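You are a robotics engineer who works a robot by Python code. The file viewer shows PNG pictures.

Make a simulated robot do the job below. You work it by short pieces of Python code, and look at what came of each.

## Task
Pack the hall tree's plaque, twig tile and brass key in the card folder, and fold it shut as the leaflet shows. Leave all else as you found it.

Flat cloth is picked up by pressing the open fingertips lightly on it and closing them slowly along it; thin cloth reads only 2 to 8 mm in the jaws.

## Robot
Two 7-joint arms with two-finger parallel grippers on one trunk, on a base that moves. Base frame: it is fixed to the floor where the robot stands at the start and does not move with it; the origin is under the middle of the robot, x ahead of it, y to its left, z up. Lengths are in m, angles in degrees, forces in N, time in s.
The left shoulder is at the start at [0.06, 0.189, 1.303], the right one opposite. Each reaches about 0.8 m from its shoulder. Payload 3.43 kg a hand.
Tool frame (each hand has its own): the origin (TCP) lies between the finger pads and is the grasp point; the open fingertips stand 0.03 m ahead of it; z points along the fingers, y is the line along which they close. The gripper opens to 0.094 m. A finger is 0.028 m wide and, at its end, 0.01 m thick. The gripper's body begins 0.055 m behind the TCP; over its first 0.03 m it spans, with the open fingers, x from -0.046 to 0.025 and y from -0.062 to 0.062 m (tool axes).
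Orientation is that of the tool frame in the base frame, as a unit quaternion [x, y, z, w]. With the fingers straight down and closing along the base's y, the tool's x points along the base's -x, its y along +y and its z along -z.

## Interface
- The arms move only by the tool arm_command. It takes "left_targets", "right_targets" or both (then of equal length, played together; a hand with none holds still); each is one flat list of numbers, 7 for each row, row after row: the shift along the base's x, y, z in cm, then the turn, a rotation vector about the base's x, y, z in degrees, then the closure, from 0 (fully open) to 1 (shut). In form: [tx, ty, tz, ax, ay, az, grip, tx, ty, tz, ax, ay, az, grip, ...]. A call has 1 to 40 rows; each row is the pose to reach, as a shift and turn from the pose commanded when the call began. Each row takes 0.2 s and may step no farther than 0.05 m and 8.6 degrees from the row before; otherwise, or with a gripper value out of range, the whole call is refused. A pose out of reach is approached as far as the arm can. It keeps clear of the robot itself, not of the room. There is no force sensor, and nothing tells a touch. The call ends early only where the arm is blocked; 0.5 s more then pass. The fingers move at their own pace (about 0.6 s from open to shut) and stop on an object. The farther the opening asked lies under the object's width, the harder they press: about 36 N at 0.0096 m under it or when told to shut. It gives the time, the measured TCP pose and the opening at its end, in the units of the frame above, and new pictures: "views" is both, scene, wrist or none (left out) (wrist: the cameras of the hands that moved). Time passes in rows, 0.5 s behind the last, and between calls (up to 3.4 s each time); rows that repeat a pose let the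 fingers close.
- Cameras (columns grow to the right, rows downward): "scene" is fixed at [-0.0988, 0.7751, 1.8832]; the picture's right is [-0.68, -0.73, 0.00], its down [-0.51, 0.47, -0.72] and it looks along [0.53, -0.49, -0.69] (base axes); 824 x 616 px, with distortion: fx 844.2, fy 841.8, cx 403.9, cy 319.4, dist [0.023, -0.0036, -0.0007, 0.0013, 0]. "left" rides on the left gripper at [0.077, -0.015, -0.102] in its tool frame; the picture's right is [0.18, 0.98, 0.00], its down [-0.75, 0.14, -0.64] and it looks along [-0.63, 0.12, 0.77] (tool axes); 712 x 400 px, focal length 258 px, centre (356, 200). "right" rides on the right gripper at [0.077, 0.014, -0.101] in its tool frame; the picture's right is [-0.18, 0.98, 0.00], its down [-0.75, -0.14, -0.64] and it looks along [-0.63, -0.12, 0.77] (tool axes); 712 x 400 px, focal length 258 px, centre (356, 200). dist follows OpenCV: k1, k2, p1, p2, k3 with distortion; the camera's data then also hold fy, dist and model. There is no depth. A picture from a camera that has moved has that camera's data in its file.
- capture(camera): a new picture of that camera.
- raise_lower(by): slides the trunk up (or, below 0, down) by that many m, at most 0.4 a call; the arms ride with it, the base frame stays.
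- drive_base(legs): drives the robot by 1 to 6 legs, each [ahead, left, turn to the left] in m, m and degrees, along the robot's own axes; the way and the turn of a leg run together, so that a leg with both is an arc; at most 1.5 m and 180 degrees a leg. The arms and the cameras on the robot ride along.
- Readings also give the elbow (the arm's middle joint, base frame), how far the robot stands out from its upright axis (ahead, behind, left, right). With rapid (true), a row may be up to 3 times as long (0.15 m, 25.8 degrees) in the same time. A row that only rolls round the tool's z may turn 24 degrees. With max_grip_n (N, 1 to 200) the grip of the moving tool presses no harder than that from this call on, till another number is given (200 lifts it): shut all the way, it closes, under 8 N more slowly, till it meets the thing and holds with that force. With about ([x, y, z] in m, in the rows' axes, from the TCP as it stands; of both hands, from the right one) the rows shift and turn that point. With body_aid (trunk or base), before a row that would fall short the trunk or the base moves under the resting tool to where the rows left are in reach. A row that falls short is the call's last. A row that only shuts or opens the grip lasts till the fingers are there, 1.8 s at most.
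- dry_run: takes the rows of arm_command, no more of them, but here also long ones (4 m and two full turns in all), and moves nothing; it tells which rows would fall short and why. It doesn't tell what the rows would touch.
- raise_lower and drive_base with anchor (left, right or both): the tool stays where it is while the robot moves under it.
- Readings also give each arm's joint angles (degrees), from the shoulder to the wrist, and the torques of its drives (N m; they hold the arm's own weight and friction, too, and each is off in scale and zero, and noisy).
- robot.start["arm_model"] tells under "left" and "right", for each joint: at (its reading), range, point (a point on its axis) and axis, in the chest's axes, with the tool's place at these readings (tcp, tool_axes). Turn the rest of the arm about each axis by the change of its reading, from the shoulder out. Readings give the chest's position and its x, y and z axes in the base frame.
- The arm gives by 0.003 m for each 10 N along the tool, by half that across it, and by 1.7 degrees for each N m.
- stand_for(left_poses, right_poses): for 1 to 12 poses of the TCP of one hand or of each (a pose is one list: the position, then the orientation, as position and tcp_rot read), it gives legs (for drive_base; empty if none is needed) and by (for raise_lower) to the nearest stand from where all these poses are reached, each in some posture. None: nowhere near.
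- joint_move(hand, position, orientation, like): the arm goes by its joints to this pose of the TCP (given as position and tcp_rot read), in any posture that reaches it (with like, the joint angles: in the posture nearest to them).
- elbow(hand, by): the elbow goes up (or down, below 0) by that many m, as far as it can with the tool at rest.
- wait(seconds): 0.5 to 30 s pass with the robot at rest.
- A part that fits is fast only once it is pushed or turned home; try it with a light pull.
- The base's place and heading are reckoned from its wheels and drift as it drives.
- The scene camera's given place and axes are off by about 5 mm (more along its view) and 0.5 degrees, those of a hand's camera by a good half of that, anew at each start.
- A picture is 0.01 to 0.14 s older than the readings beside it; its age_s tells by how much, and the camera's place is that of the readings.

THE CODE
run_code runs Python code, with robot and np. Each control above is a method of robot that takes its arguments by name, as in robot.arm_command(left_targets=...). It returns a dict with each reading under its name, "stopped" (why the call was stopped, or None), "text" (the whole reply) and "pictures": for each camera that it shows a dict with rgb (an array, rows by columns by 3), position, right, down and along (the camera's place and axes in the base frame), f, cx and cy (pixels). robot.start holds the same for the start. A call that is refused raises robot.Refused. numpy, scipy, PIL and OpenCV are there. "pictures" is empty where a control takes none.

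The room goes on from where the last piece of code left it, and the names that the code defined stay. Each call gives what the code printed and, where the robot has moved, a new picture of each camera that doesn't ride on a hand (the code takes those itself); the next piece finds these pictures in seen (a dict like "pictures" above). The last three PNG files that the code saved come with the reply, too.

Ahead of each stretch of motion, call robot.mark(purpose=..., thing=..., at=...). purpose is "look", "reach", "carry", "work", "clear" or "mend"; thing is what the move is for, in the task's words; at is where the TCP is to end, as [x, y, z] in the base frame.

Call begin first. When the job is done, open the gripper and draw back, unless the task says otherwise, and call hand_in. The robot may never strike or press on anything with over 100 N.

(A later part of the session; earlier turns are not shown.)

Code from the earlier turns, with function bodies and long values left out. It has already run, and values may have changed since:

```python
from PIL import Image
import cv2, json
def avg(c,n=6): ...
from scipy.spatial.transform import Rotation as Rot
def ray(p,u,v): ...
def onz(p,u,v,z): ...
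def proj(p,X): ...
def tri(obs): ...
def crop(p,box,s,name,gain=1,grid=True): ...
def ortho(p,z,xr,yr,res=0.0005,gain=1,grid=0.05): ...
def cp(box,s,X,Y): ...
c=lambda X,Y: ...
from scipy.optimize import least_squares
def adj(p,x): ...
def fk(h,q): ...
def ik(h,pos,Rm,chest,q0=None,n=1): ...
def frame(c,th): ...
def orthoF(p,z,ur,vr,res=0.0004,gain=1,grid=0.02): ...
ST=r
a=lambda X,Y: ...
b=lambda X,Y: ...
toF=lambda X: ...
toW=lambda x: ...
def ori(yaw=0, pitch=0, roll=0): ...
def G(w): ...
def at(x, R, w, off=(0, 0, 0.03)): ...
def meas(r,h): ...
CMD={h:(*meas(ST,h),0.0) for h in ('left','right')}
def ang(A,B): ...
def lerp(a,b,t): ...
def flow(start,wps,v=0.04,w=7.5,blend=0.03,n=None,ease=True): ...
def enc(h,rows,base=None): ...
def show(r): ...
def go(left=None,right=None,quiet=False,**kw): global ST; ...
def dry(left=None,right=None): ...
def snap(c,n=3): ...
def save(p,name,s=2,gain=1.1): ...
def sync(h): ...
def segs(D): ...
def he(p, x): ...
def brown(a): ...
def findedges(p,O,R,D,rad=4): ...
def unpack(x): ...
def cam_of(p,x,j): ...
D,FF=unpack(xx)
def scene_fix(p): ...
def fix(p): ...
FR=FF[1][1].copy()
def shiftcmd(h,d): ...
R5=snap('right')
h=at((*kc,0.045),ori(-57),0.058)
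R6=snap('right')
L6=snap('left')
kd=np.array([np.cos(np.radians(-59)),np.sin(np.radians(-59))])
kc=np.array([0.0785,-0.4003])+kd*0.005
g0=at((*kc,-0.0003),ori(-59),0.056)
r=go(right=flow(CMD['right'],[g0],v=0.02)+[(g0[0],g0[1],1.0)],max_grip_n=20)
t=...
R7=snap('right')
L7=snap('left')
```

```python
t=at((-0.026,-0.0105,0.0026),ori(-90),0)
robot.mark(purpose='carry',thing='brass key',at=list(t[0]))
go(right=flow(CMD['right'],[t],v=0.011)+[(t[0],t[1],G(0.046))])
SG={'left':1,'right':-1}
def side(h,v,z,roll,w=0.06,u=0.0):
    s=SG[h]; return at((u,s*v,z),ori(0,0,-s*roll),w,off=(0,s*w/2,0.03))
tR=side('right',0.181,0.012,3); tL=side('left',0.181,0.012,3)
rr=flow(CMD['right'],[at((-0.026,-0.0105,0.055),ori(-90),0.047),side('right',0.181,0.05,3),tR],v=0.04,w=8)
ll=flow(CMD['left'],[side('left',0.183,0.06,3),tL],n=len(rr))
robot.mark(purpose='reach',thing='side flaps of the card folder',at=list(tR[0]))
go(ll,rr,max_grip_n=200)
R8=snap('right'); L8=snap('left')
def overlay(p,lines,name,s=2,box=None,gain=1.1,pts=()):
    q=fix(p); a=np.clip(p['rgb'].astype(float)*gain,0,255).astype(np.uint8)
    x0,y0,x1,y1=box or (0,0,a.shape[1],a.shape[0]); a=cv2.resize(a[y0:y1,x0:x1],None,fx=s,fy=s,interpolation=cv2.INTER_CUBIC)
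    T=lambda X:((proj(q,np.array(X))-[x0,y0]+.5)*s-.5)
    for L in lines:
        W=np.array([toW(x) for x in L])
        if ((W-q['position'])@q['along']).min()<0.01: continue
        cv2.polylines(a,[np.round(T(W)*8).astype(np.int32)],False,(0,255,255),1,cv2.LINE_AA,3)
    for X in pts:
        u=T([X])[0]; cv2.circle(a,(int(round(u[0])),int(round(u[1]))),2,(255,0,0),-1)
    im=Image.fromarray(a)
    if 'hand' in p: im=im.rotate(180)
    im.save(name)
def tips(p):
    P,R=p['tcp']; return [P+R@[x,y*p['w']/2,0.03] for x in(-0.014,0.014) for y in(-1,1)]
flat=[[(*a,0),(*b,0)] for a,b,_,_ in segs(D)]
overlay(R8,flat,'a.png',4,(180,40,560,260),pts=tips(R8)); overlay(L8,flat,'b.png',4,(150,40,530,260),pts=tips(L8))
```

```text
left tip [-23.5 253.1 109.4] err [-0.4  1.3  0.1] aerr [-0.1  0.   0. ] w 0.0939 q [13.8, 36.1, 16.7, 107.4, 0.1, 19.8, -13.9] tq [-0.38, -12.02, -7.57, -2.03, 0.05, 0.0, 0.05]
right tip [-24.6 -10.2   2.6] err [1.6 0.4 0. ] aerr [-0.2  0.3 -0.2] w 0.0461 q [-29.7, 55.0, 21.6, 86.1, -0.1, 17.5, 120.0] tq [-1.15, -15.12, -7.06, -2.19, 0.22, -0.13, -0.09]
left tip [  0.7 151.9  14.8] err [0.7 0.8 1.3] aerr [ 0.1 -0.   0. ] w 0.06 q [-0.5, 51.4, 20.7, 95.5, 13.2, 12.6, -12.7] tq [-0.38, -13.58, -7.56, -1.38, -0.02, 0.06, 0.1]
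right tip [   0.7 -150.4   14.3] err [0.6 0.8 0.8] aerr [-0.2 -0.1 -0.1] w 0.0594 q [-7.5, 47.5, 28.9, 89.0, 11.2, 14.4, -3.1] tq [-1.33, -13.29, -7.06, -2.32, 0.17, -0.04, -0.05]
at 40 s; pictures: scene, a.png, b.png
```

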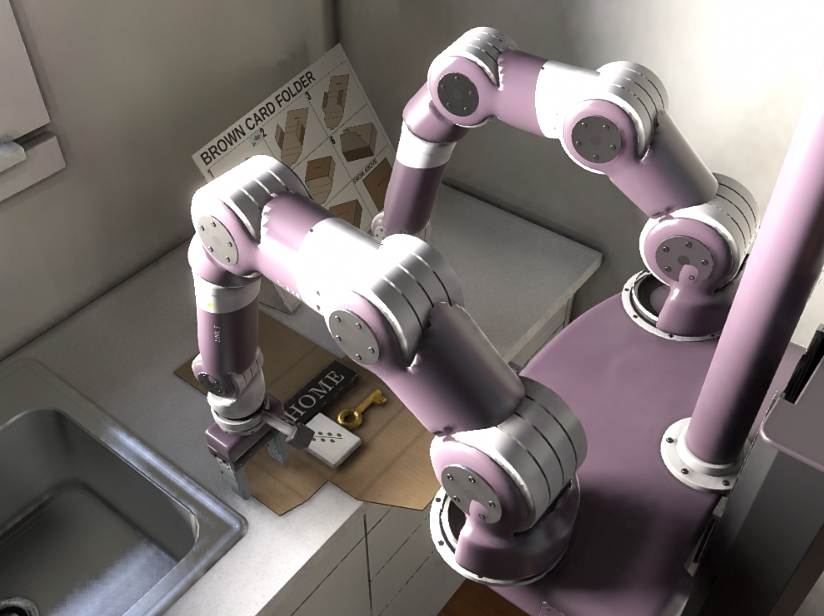

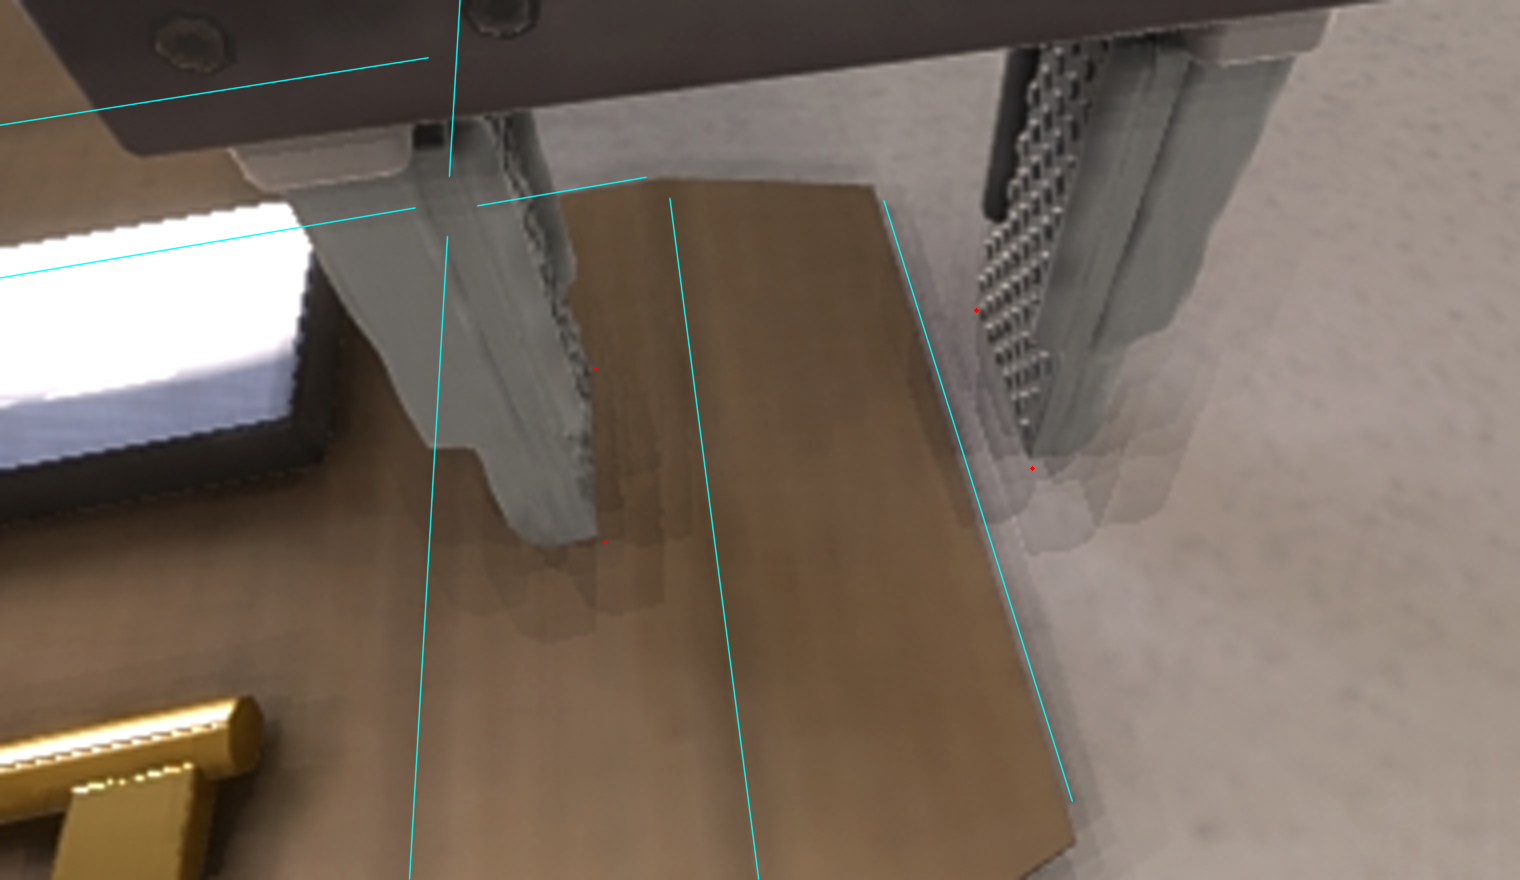

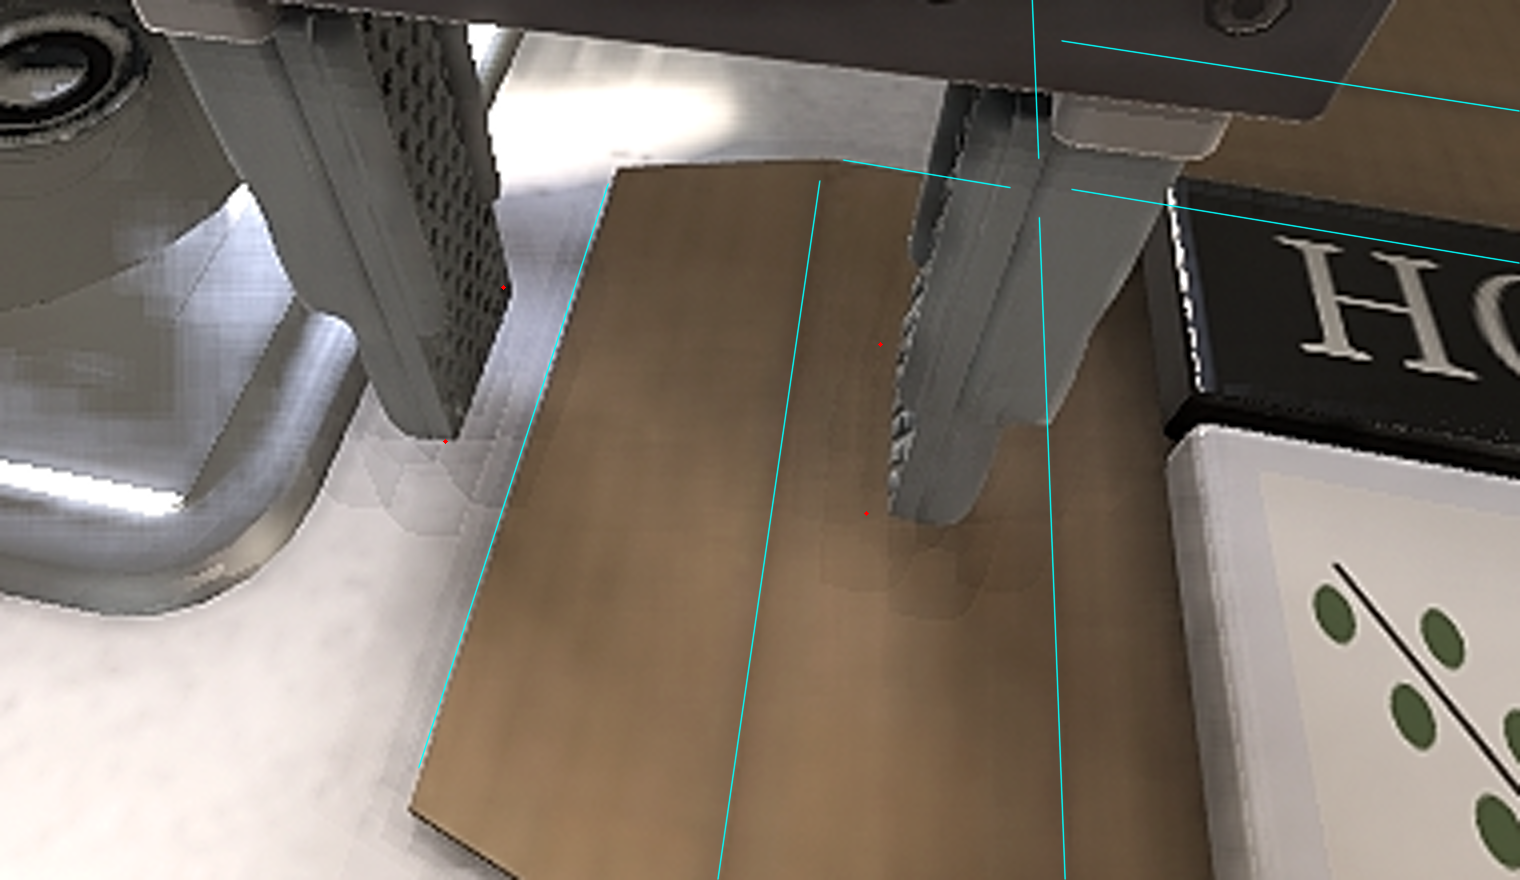

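```python
def both(seq,**kw):
    return go([side('left',*s) for s in seq],[side('right',*s) for s in seq],**kw)
robot.mark(purpose='reach',thing='side flaps of the card folder',at=list(side('right',0.1738,-0.003,3)[0]))
both([(0.180,0.005,3),(0.179,0.000,3),(0.178,-0.003,3),(0.1755,-0.003,3),(0.1738,-0.003,3)])
R9=snap('right'); L9=snap('left')
overlay(R9,flat,'a.png',4,(180,40,560,260),pts=tips(R9)); overlay(L9,flat,'b.png',4,(150,40,530,260),pts=tips(L9))
```

```text
left tip [ -1.  143.8  -0.3] err [-1.  -0.2  1.2] aerr [0.2 0.1 0. ] w 0.0603 q [-1.5, 53.7, 21.2, 93.8, 14.1, 11.5, -12.5] tq [-0.93, -14.44, -7.12, -0.81, 0.13, 0.05, 0.01]
right tip [  -0.4 -146.1   -0.2] err [-0.4 -2.   1.3] aerr [-0.5  0.  -0.2] w 0.06 q [-8.5, 50.2, 28.9, 87.1, 10.5, 13.5, -1.4] tq [-2.66, -12.74, -6.65, -1.72, 0.36, -0.1, -0.1]
at 42 s; pictures: scene, a.png, b.png
```

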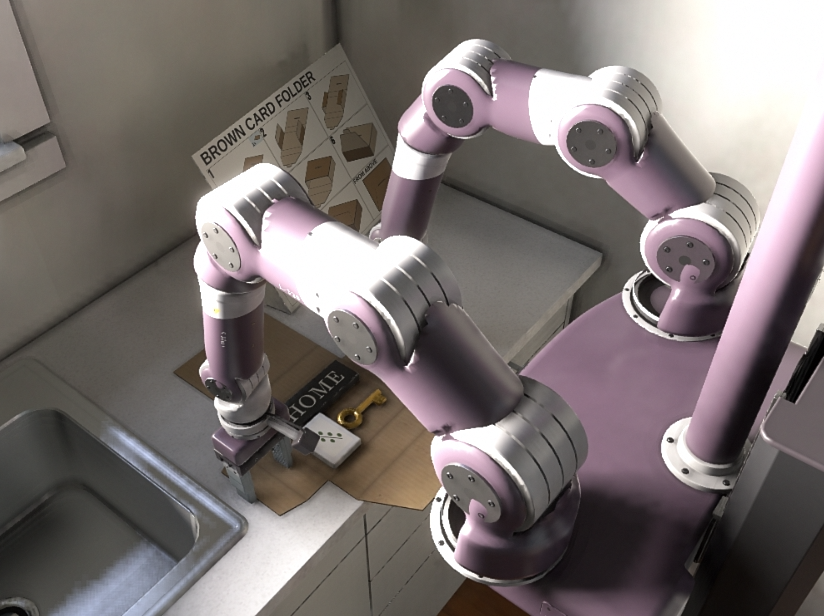

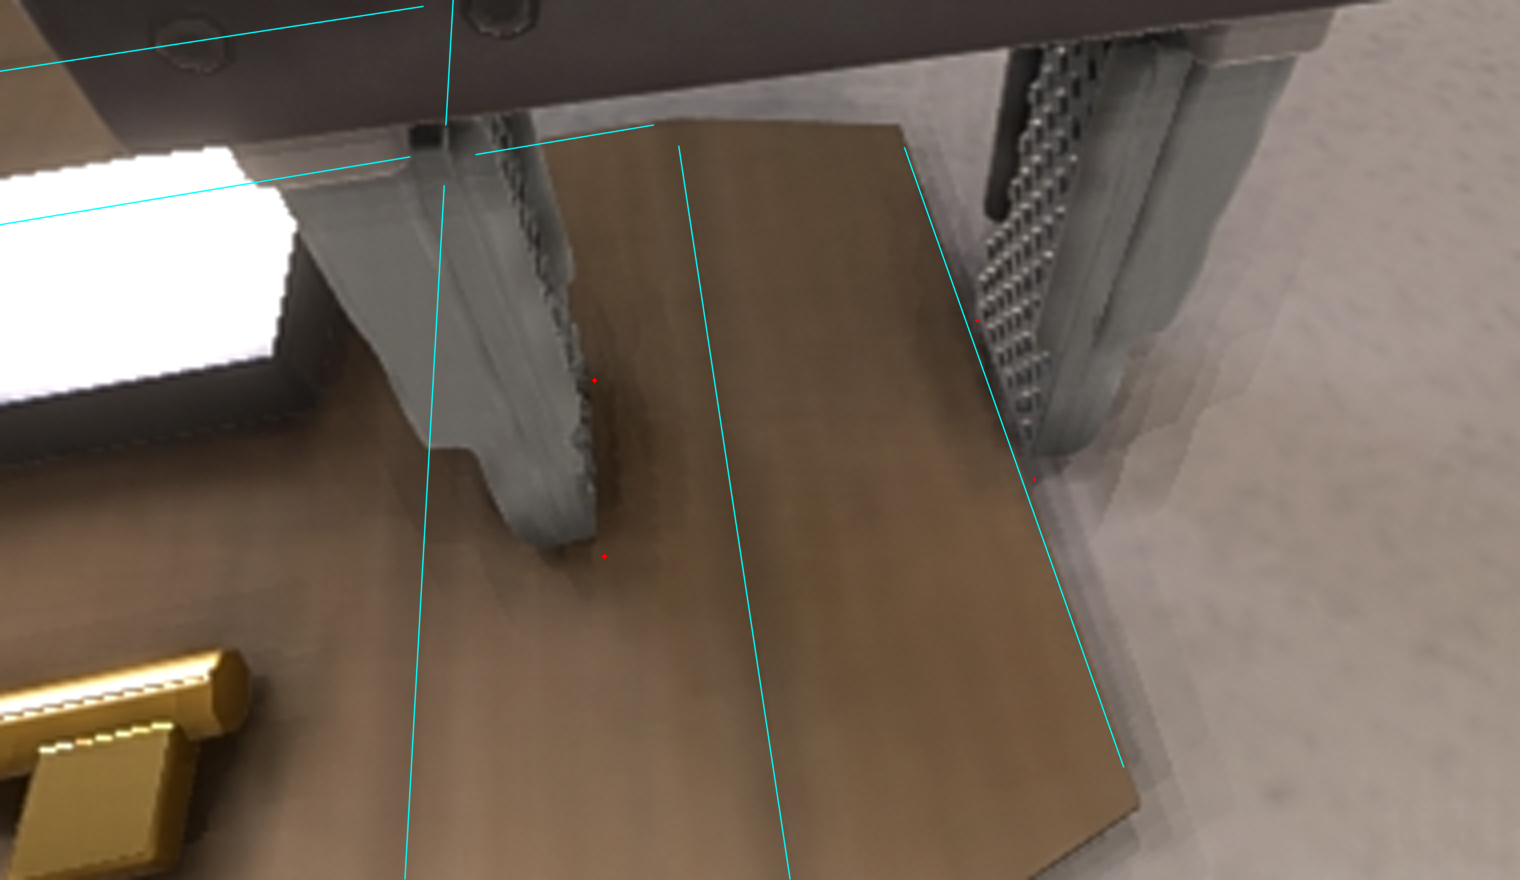

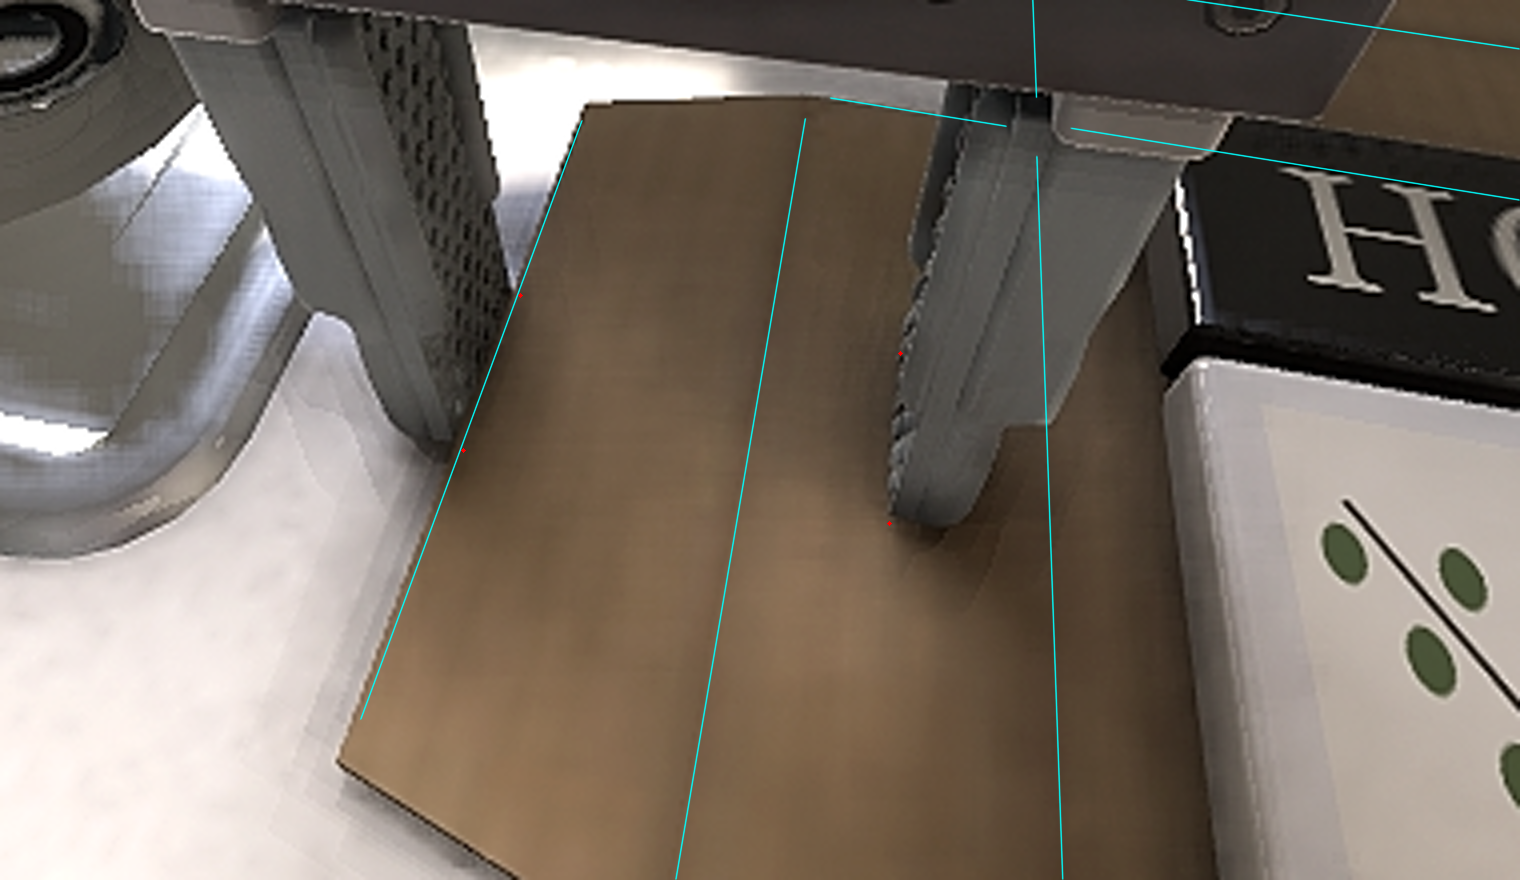

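```python
def snap(c,n=3):
    rs=[robot.capture(camera=c) for _ in range(n)]
    p=dict(rs[-1]['pictures'][c]); p['rgb']=np.mean([x['pictures'][c]['rgb'].astype(float) for x in rs],0).round().astype(np.uint8)
    r=rs[-1] if 'left_position' in rs[-1] else ST
    if c!='scene': p['tcp']=meas(r,c); p['hand']=c; p['w']=r[c+'_width']
    p['r']=r
    return p
R9=snap('right'); L9=snap('left'); print(robot.capture(camera='left').keys())
show(L9['r'])
overlay(R9,[],'a.png',12,(250,100,340,190),gain=1.6,pts=tips(R9)); overlay(L9,[],'b.png',12,(380,110,470,200),gain=1.4,pts=tips(L9))
```

```text
dict_keys(['stopped', 'text', 'taken', 'pictures'])
left tip [ -1.  143.8  -0.3] err [-1.  -0.2  1.2] aerr [0.2 0.1 0. ] w 0.0603 q [-1.5, 53.7, 21.2, 93.8, 14.1, 11.5, -12.5] tq [-0.93, -14.44, -7.12, -0.81, 0.13, 0.05, 0.01]
right tip [  -0.4 -146.1   -0.2] err [-0.4 -2.   1.3] aerr [-0.5  0.  -0.2] w 0.06 q [-8.5, 50.2, 28.9, 87.1, 10.5, 13.5, -1.4] tq [-2.66, -12.74, -6.65, -1.72, 0.36, -0.1, -0.1]
at 42 s; pictures: a.png, b.png
```

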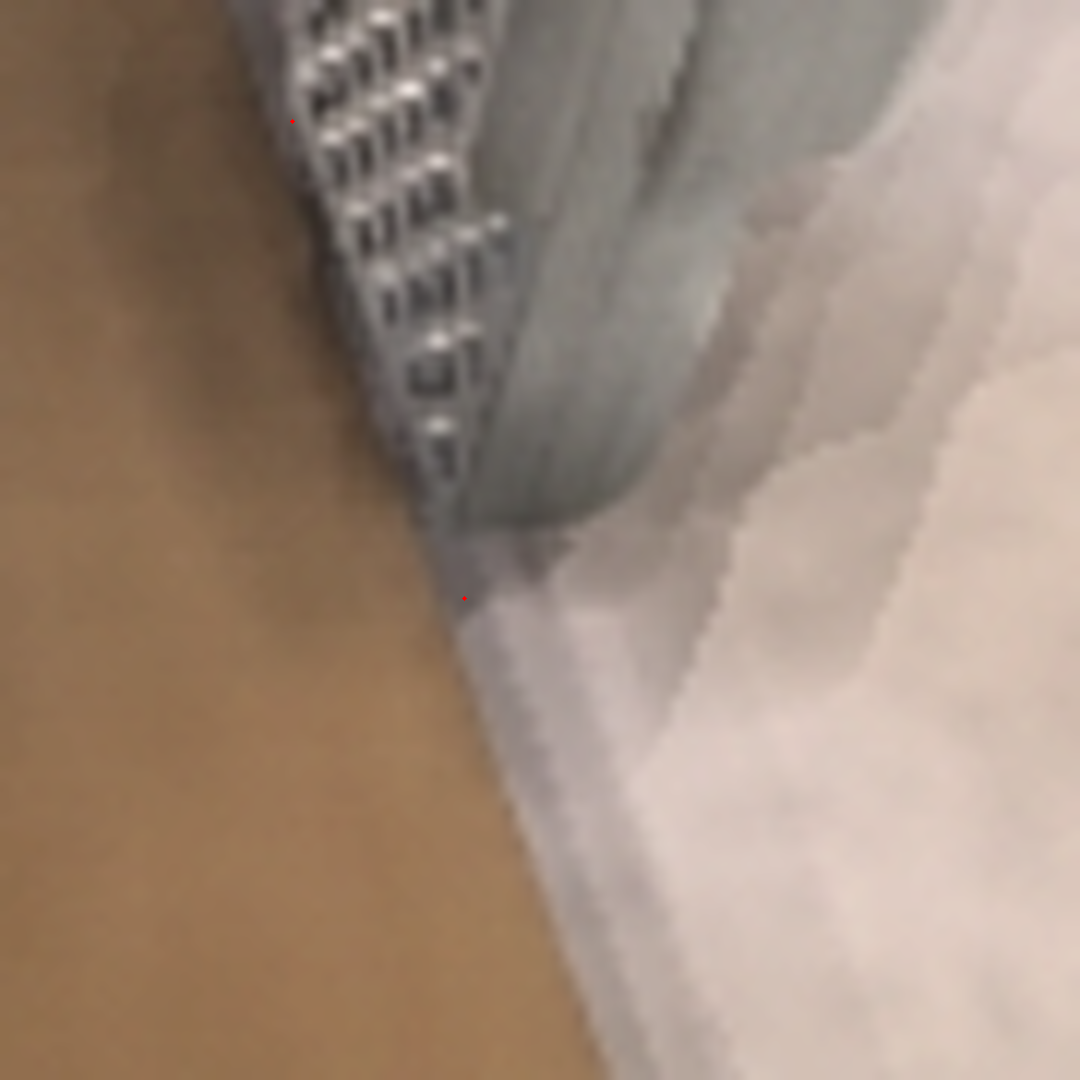

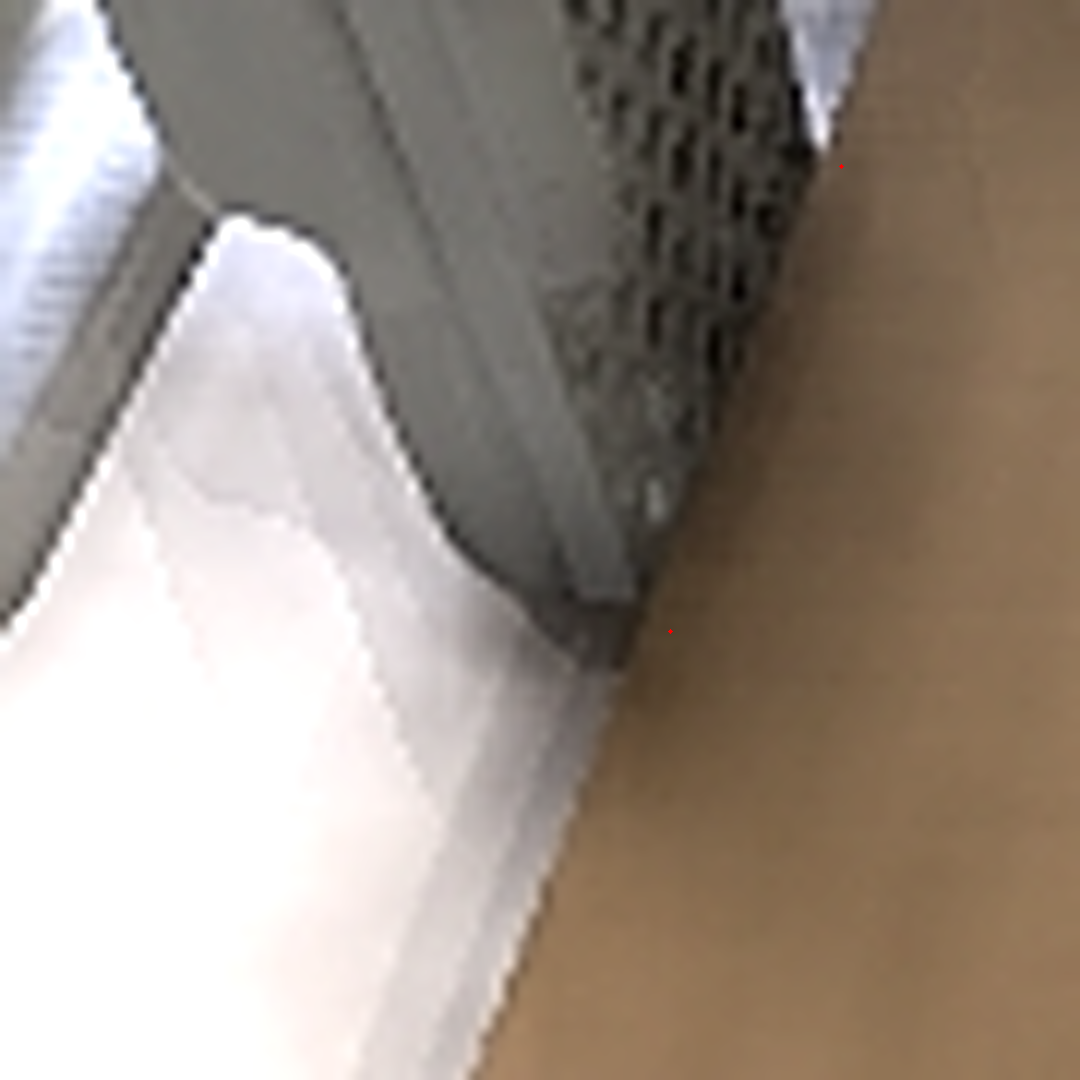

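```python
robot.mark(purpose='work',thing='side walls of the card folder',at=list(side('right',0.1695,0.016,4)[0]))
both([(0.1722,-0.003,3),(0.1718,-0.002,3),(0.1716,0.000,3),(0.1714,0.003,3),(0.1711,0.007,3),(0.1704,0.0115,3.5),(0.1694,0.016,4)])
R10=snap('right'); L10=snap('left')
overlay(R10,flat,'a.png',4,(180,20,560,260)); overlay(L10,flat,'b.png',4,(150,20,530,260))
```

```text
left tip [ -0.6 141.3  21.8] err [-0.7  1.5  3.7] aerr [ 0.6 -0.3 -0.1] w 0.0611 q [-1.7, 50.1, 21.1, 96.0, 15.1, 12.7, -13.2] tq [-2.9, -13.92, -7.81, -1.13, 0.29, 0.28, 0.1]
right tip [  -1.1 -140.7   17.1] err [-1.3 -1.  -1. ] aerr [-0.6 -0.4 -0.2] w 0.0607 q [-8.6, 46.5, 29.4, 89.3, 13.5, 14.1, -4.2] tq [-3.71, -13.49, -7.29, -2.49, 0.51, 0.05, -0.04]
at 43 s; pictures: scene, a.png, b.png
```

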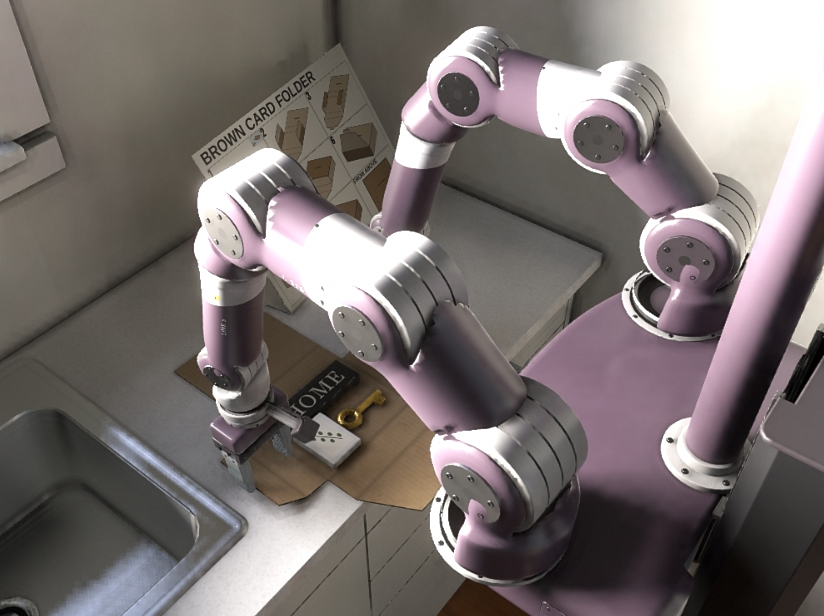

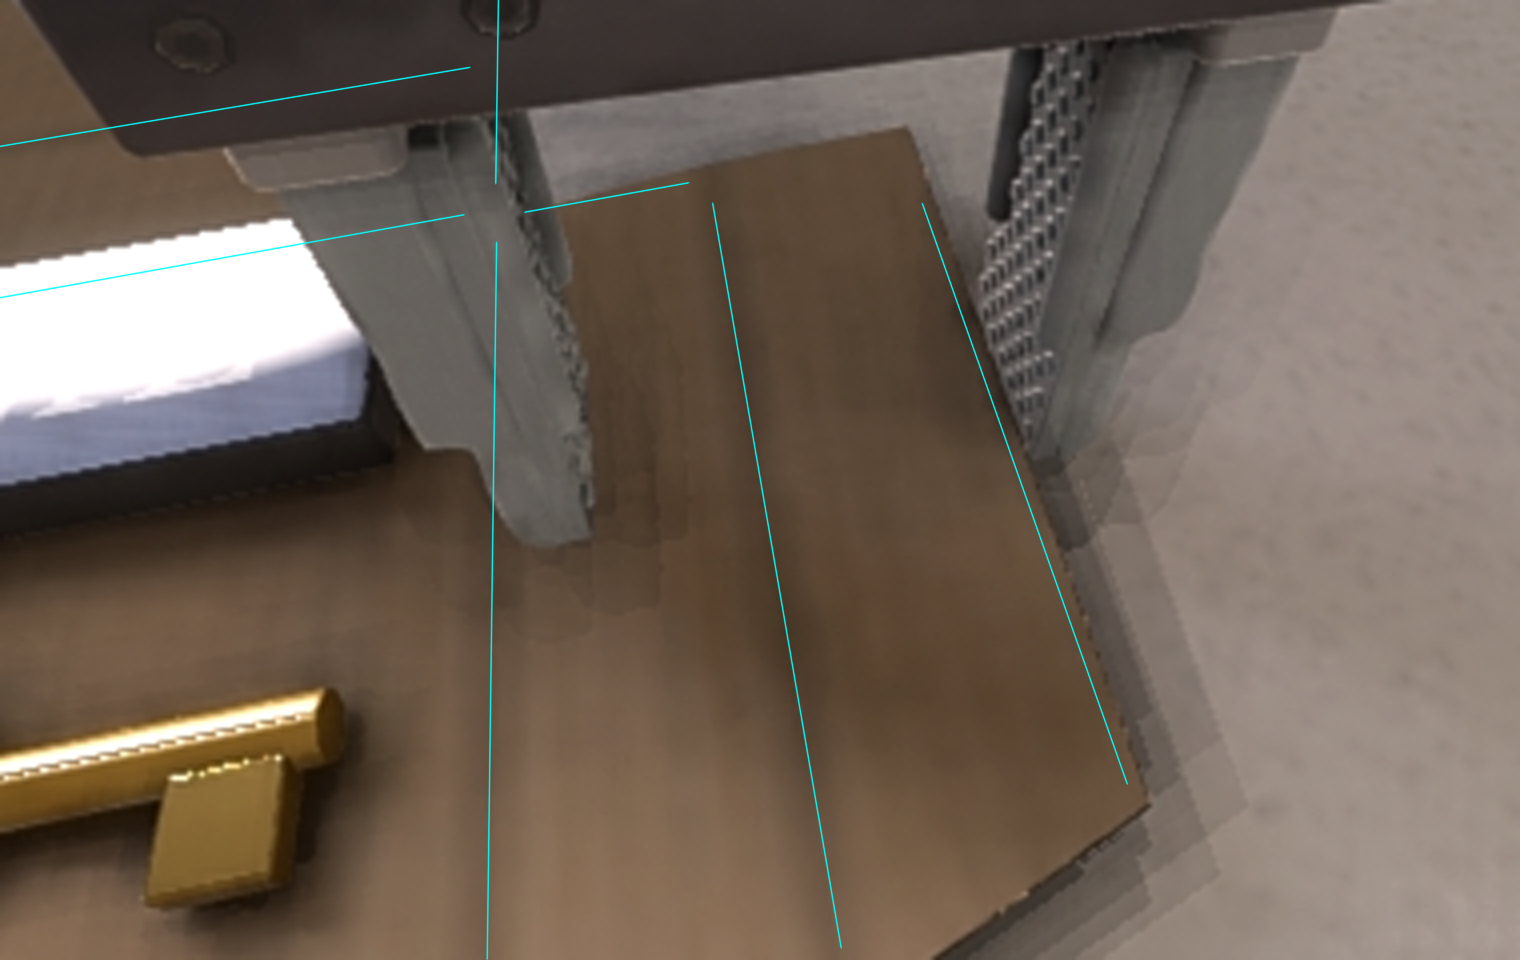

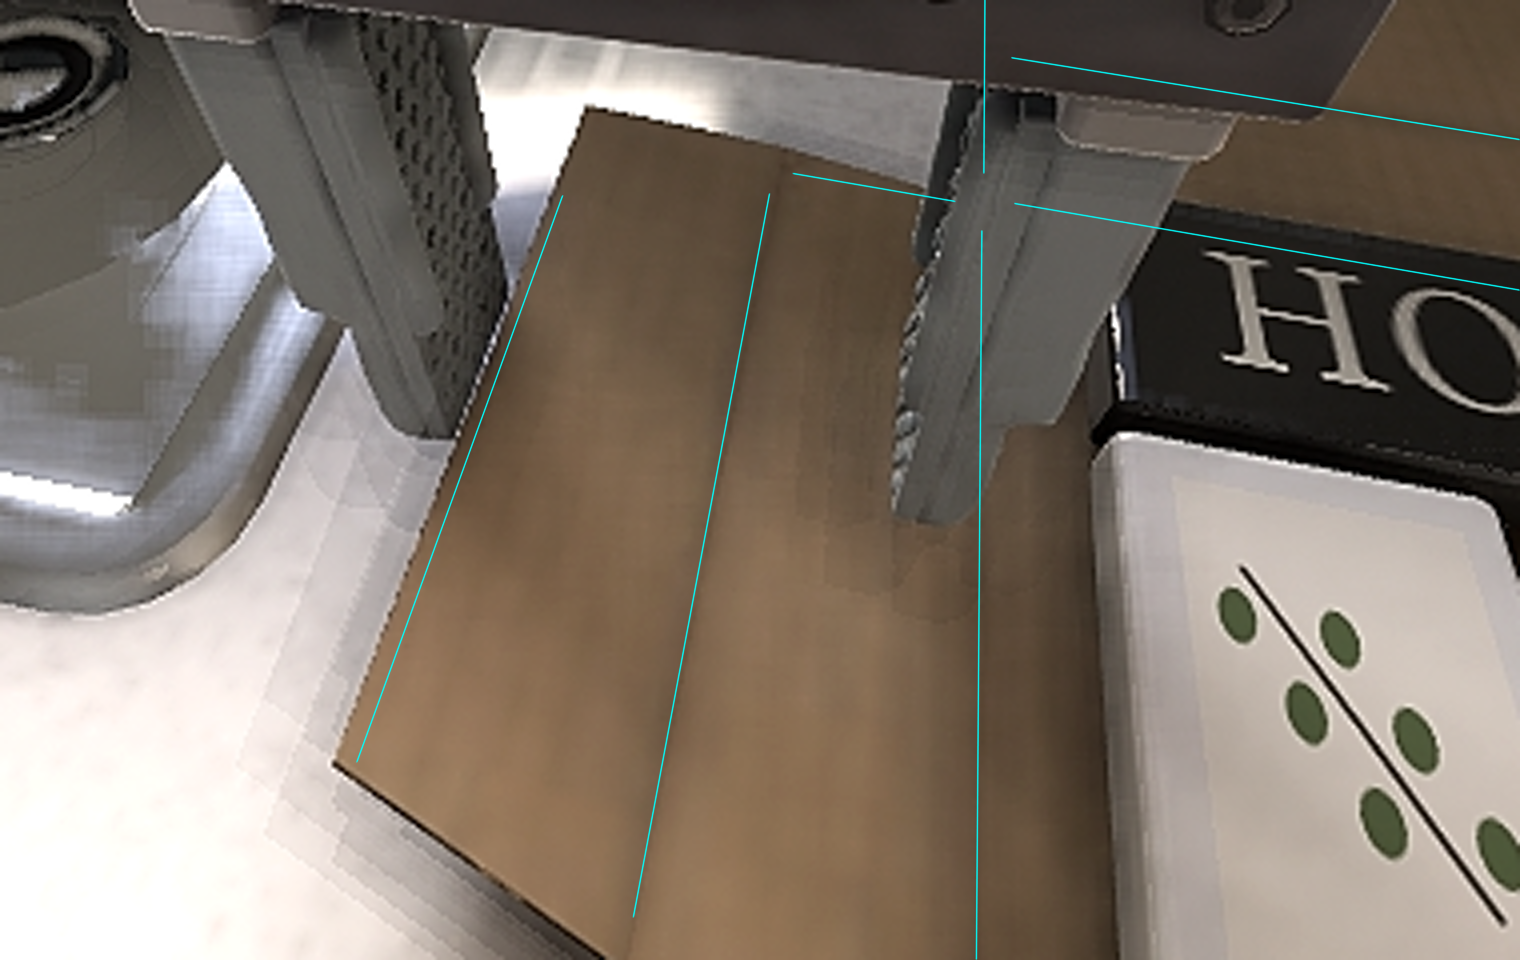

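```python
def model(A):
    a,b,sa=0.0709,0.0916,0.0686; P={}; PAN={}
    def chain(L,angs):
        o=[np.zeros(2)]; t=0
        for l,x in zip(L,angs): t+=np.radians(x); o.append(o[-1]+l*np.array([np.cos(t),np.sin(t)]))
        return o
    for nm,s in (('L',1),('R',-1)):
        c=chain([0.0424,0.0399],[A.get(nm+'1',0),A.get(nm+'2',0)])
        for q,qn in((1,'b'),(-1,'f')):
            for i,h in enumerate((sa,sa,0.0565)): P[f'{nm}{i}{qn}']=(q*h,s*(b+c[i][0]),c[i][1])
        for i in (0,1): PAN[nm+str(i+1)]=[f'{nm}{i}b',f'{nm}{i+1}b',f'{nm}{i+1}f',f'{nm}{i}f']
    c=chain([0.046,0.060,0.006,0.0708],[A.get('B1',0),A.get('B2',0),0,0])
    for s,sn in((1,'l'),(-1,'r')):
        for n,i,h in(('B0',0,0.0912),('B1',1,0.0912),('S0',2,0.0232),('S1',3,0.0232),('B2',4,0.0912)): P[n+sn]=(a+c[i][0],s*h,c[i][1])
    PAN['B1']=['B0l','B1l','B1r','B0r'];PAN['B2']=['B1l','B2l','B2r','B1r'];PAN['S']=['S0l','S1l','S1r','S0r']
    c=chain([0.0496,0.0806,0.015,0.004],[A.get('F1',0),A.get('F2',0),A.get('F3',0),0])
    for s,sn in((1,'l'),(-1,'r')):
        for n,i,h in(('F0',0,0.0912),('F1',1,0.0912),('F2',2,0.0505),('T0',2,0.0213),('T1',3,0.022),('T2',4,0.017)): P[n+sn]=(-a-c[i][0],s*h,c[i][1])
    PAN['F1']=['F0l','F1l','F1r','F0r'];PAN['F2']=['F1l','F2l','F2r','F1r'];PAN['T']=['T0l','T1l','T2l','T2r','T1r','T0r']
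    R=Rot.from_euler('zxy',[A.get('yaw',0),A.get('rx',0),A.get('ry',0)],degrees=True).as_matrix(); o=np.array([A.get('u',0),A.get('v',0),A.get('z',0)])/1000
    P={k:R@np.array(x)+o for k,x in P.items()}
    return P,[[P[k] for k in v+v[:1]] for v in PAN.values()]
def pk(p,box,s,X,Y):
    x0,y0,x1,y1=box
    if 'hand' in p: X=(x1-x0)*s-1-X; Y=(y1-y0)*s-1-Y
    return (p,x0+(X+.5)/s-.5,y0+(Y+.5)/s-.5)
def fitA(A,free,obs):
    def r(x):
        B=dict(A); B.update(zip(free,x)); P,_=model(B)
        return np.concatenate([proj(fix(o[0]),toW(P[k]))[0]-o[1:] for k,o in obs]+[(x-[A.get(k,0) for k in free])*0.003])
    s=least_squares(r,np.array([A.get(k,0.) for k in free],float)); B=dict(A); B.update(zip(free,s.x.round(1).tolist()))
    print({k:B[k] for k in free},'res',s.fun[:2*len(obs)].round(1)); return B
bR=(180,20,560,260); bL=(150,20,530,260)
A=fitA({'L1':5,'L2':10,'R1':5,'R2':10},['L1','L2','R1','R2'],[('R1b',pk(R10,bR,4,706,166)),('R2b',pk(R10,bR,4,908,127)),('R2f',pk(R10,bR,4,1151,805)),('L1b',pk(L10,bL,4,790,151)),('L2b',pk(L10,bL,4,586,105)),('L2f',pk(L10,bL,4,333,763))])
overlay(R10,model(A)[1],'a.png',2); overlay(L10,model(A)[1],'b.png',2)
```

```text
{'L1': 8.6, 'L2': 13.8, 'R1': 5.1, 'R2': 12.0} res [ 0.4  0.   0.2 -1.   0.5  1.9  2.7  0.6  1.   0.7 -0.  -0.2]
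at 43 s; pictures: a.png, b.png
```

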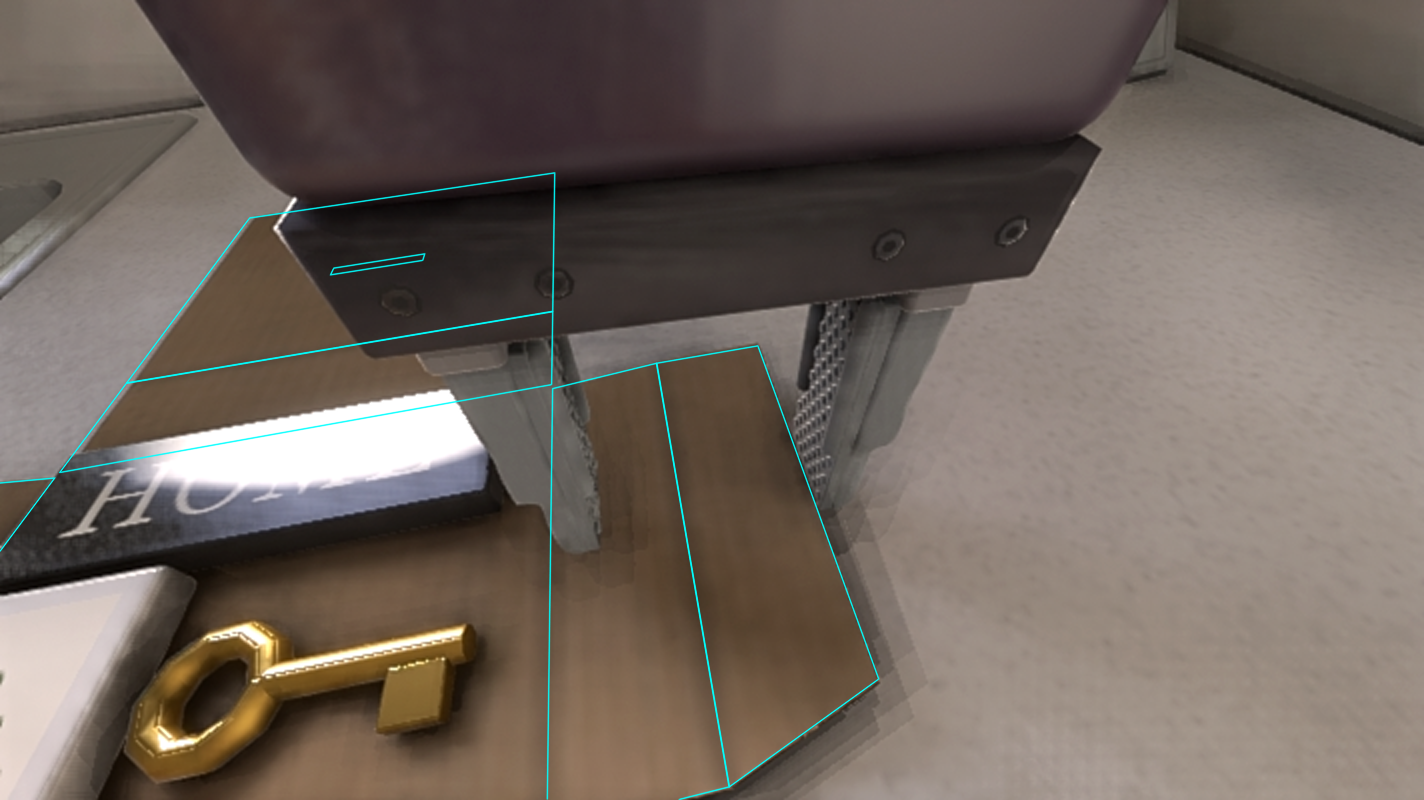

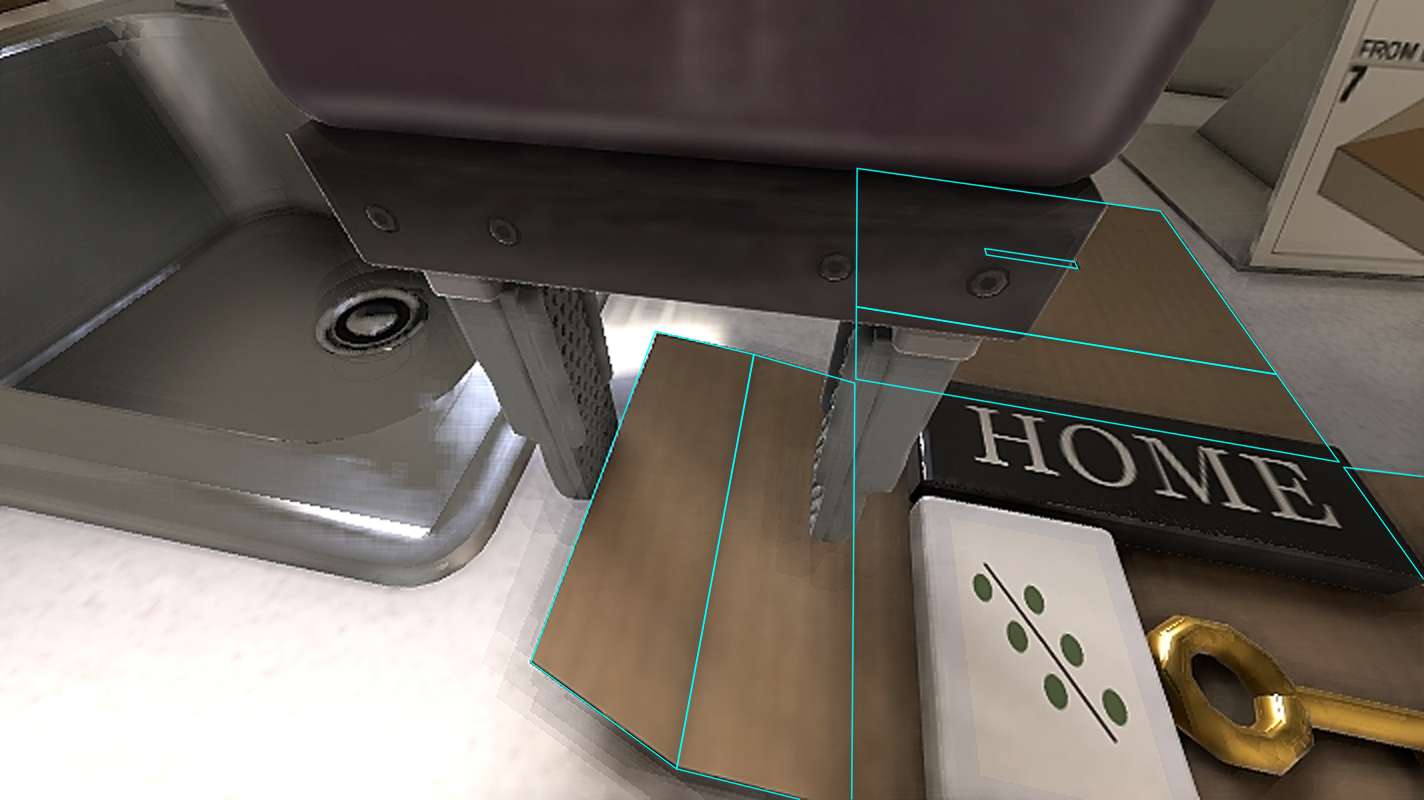

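```python
def pol(t,r,roll,w=0.06): return (0.0916+r*np.cos(np.radians(t)),-0.001+r*np.sin(np.radians(t)),roll,w)
seq=[pol(17,0.0793,6),pol(23,0.0789,9),pol(30,0.0782,13),pol(37,0.0772,18),pol(44,0.0755,23),pol(51,0.073,27),pol(57,0.070,30)]
_=dry([side('left',*s) for s in seq],[side('right',*s) for s in seq])
robot.mark(purpose='work',thing='side walls of the card folder',at=list(side('right',*seq[-1])[0]))
both(seq)
R11=snap('right'); L11=snap('left')
save(R11,'a.png'); save(L11,'b.png')
```

```text
every row is in reach
left tip [  0.2 104.7  73.9] err [0.1 0.9 1.2] aerr [ 0.1 -0.1 -0. ] w 0.0602 q [8.3, 39.8, 33.8, 88.3, 55.7, 36.5, -59.3] tq [-0.62, -13.3, -8.1, -1.11, 0.16, 0.44, 0.06]
right tip [  -0.3 -104.1   73.6] err [-0.4 -0.3  0.9] aerr [-0.1 -0.1 -0.3] w 0.0595 q [1.4, 33.4, 45.9, 80.4, 58.5, 35.8, -54.1] tq [-1.54, -12.14, -7.6, -2.68, 0.38, 0.44, -0.04]
at 46 s; pictures: scene, a.png, b.png
```

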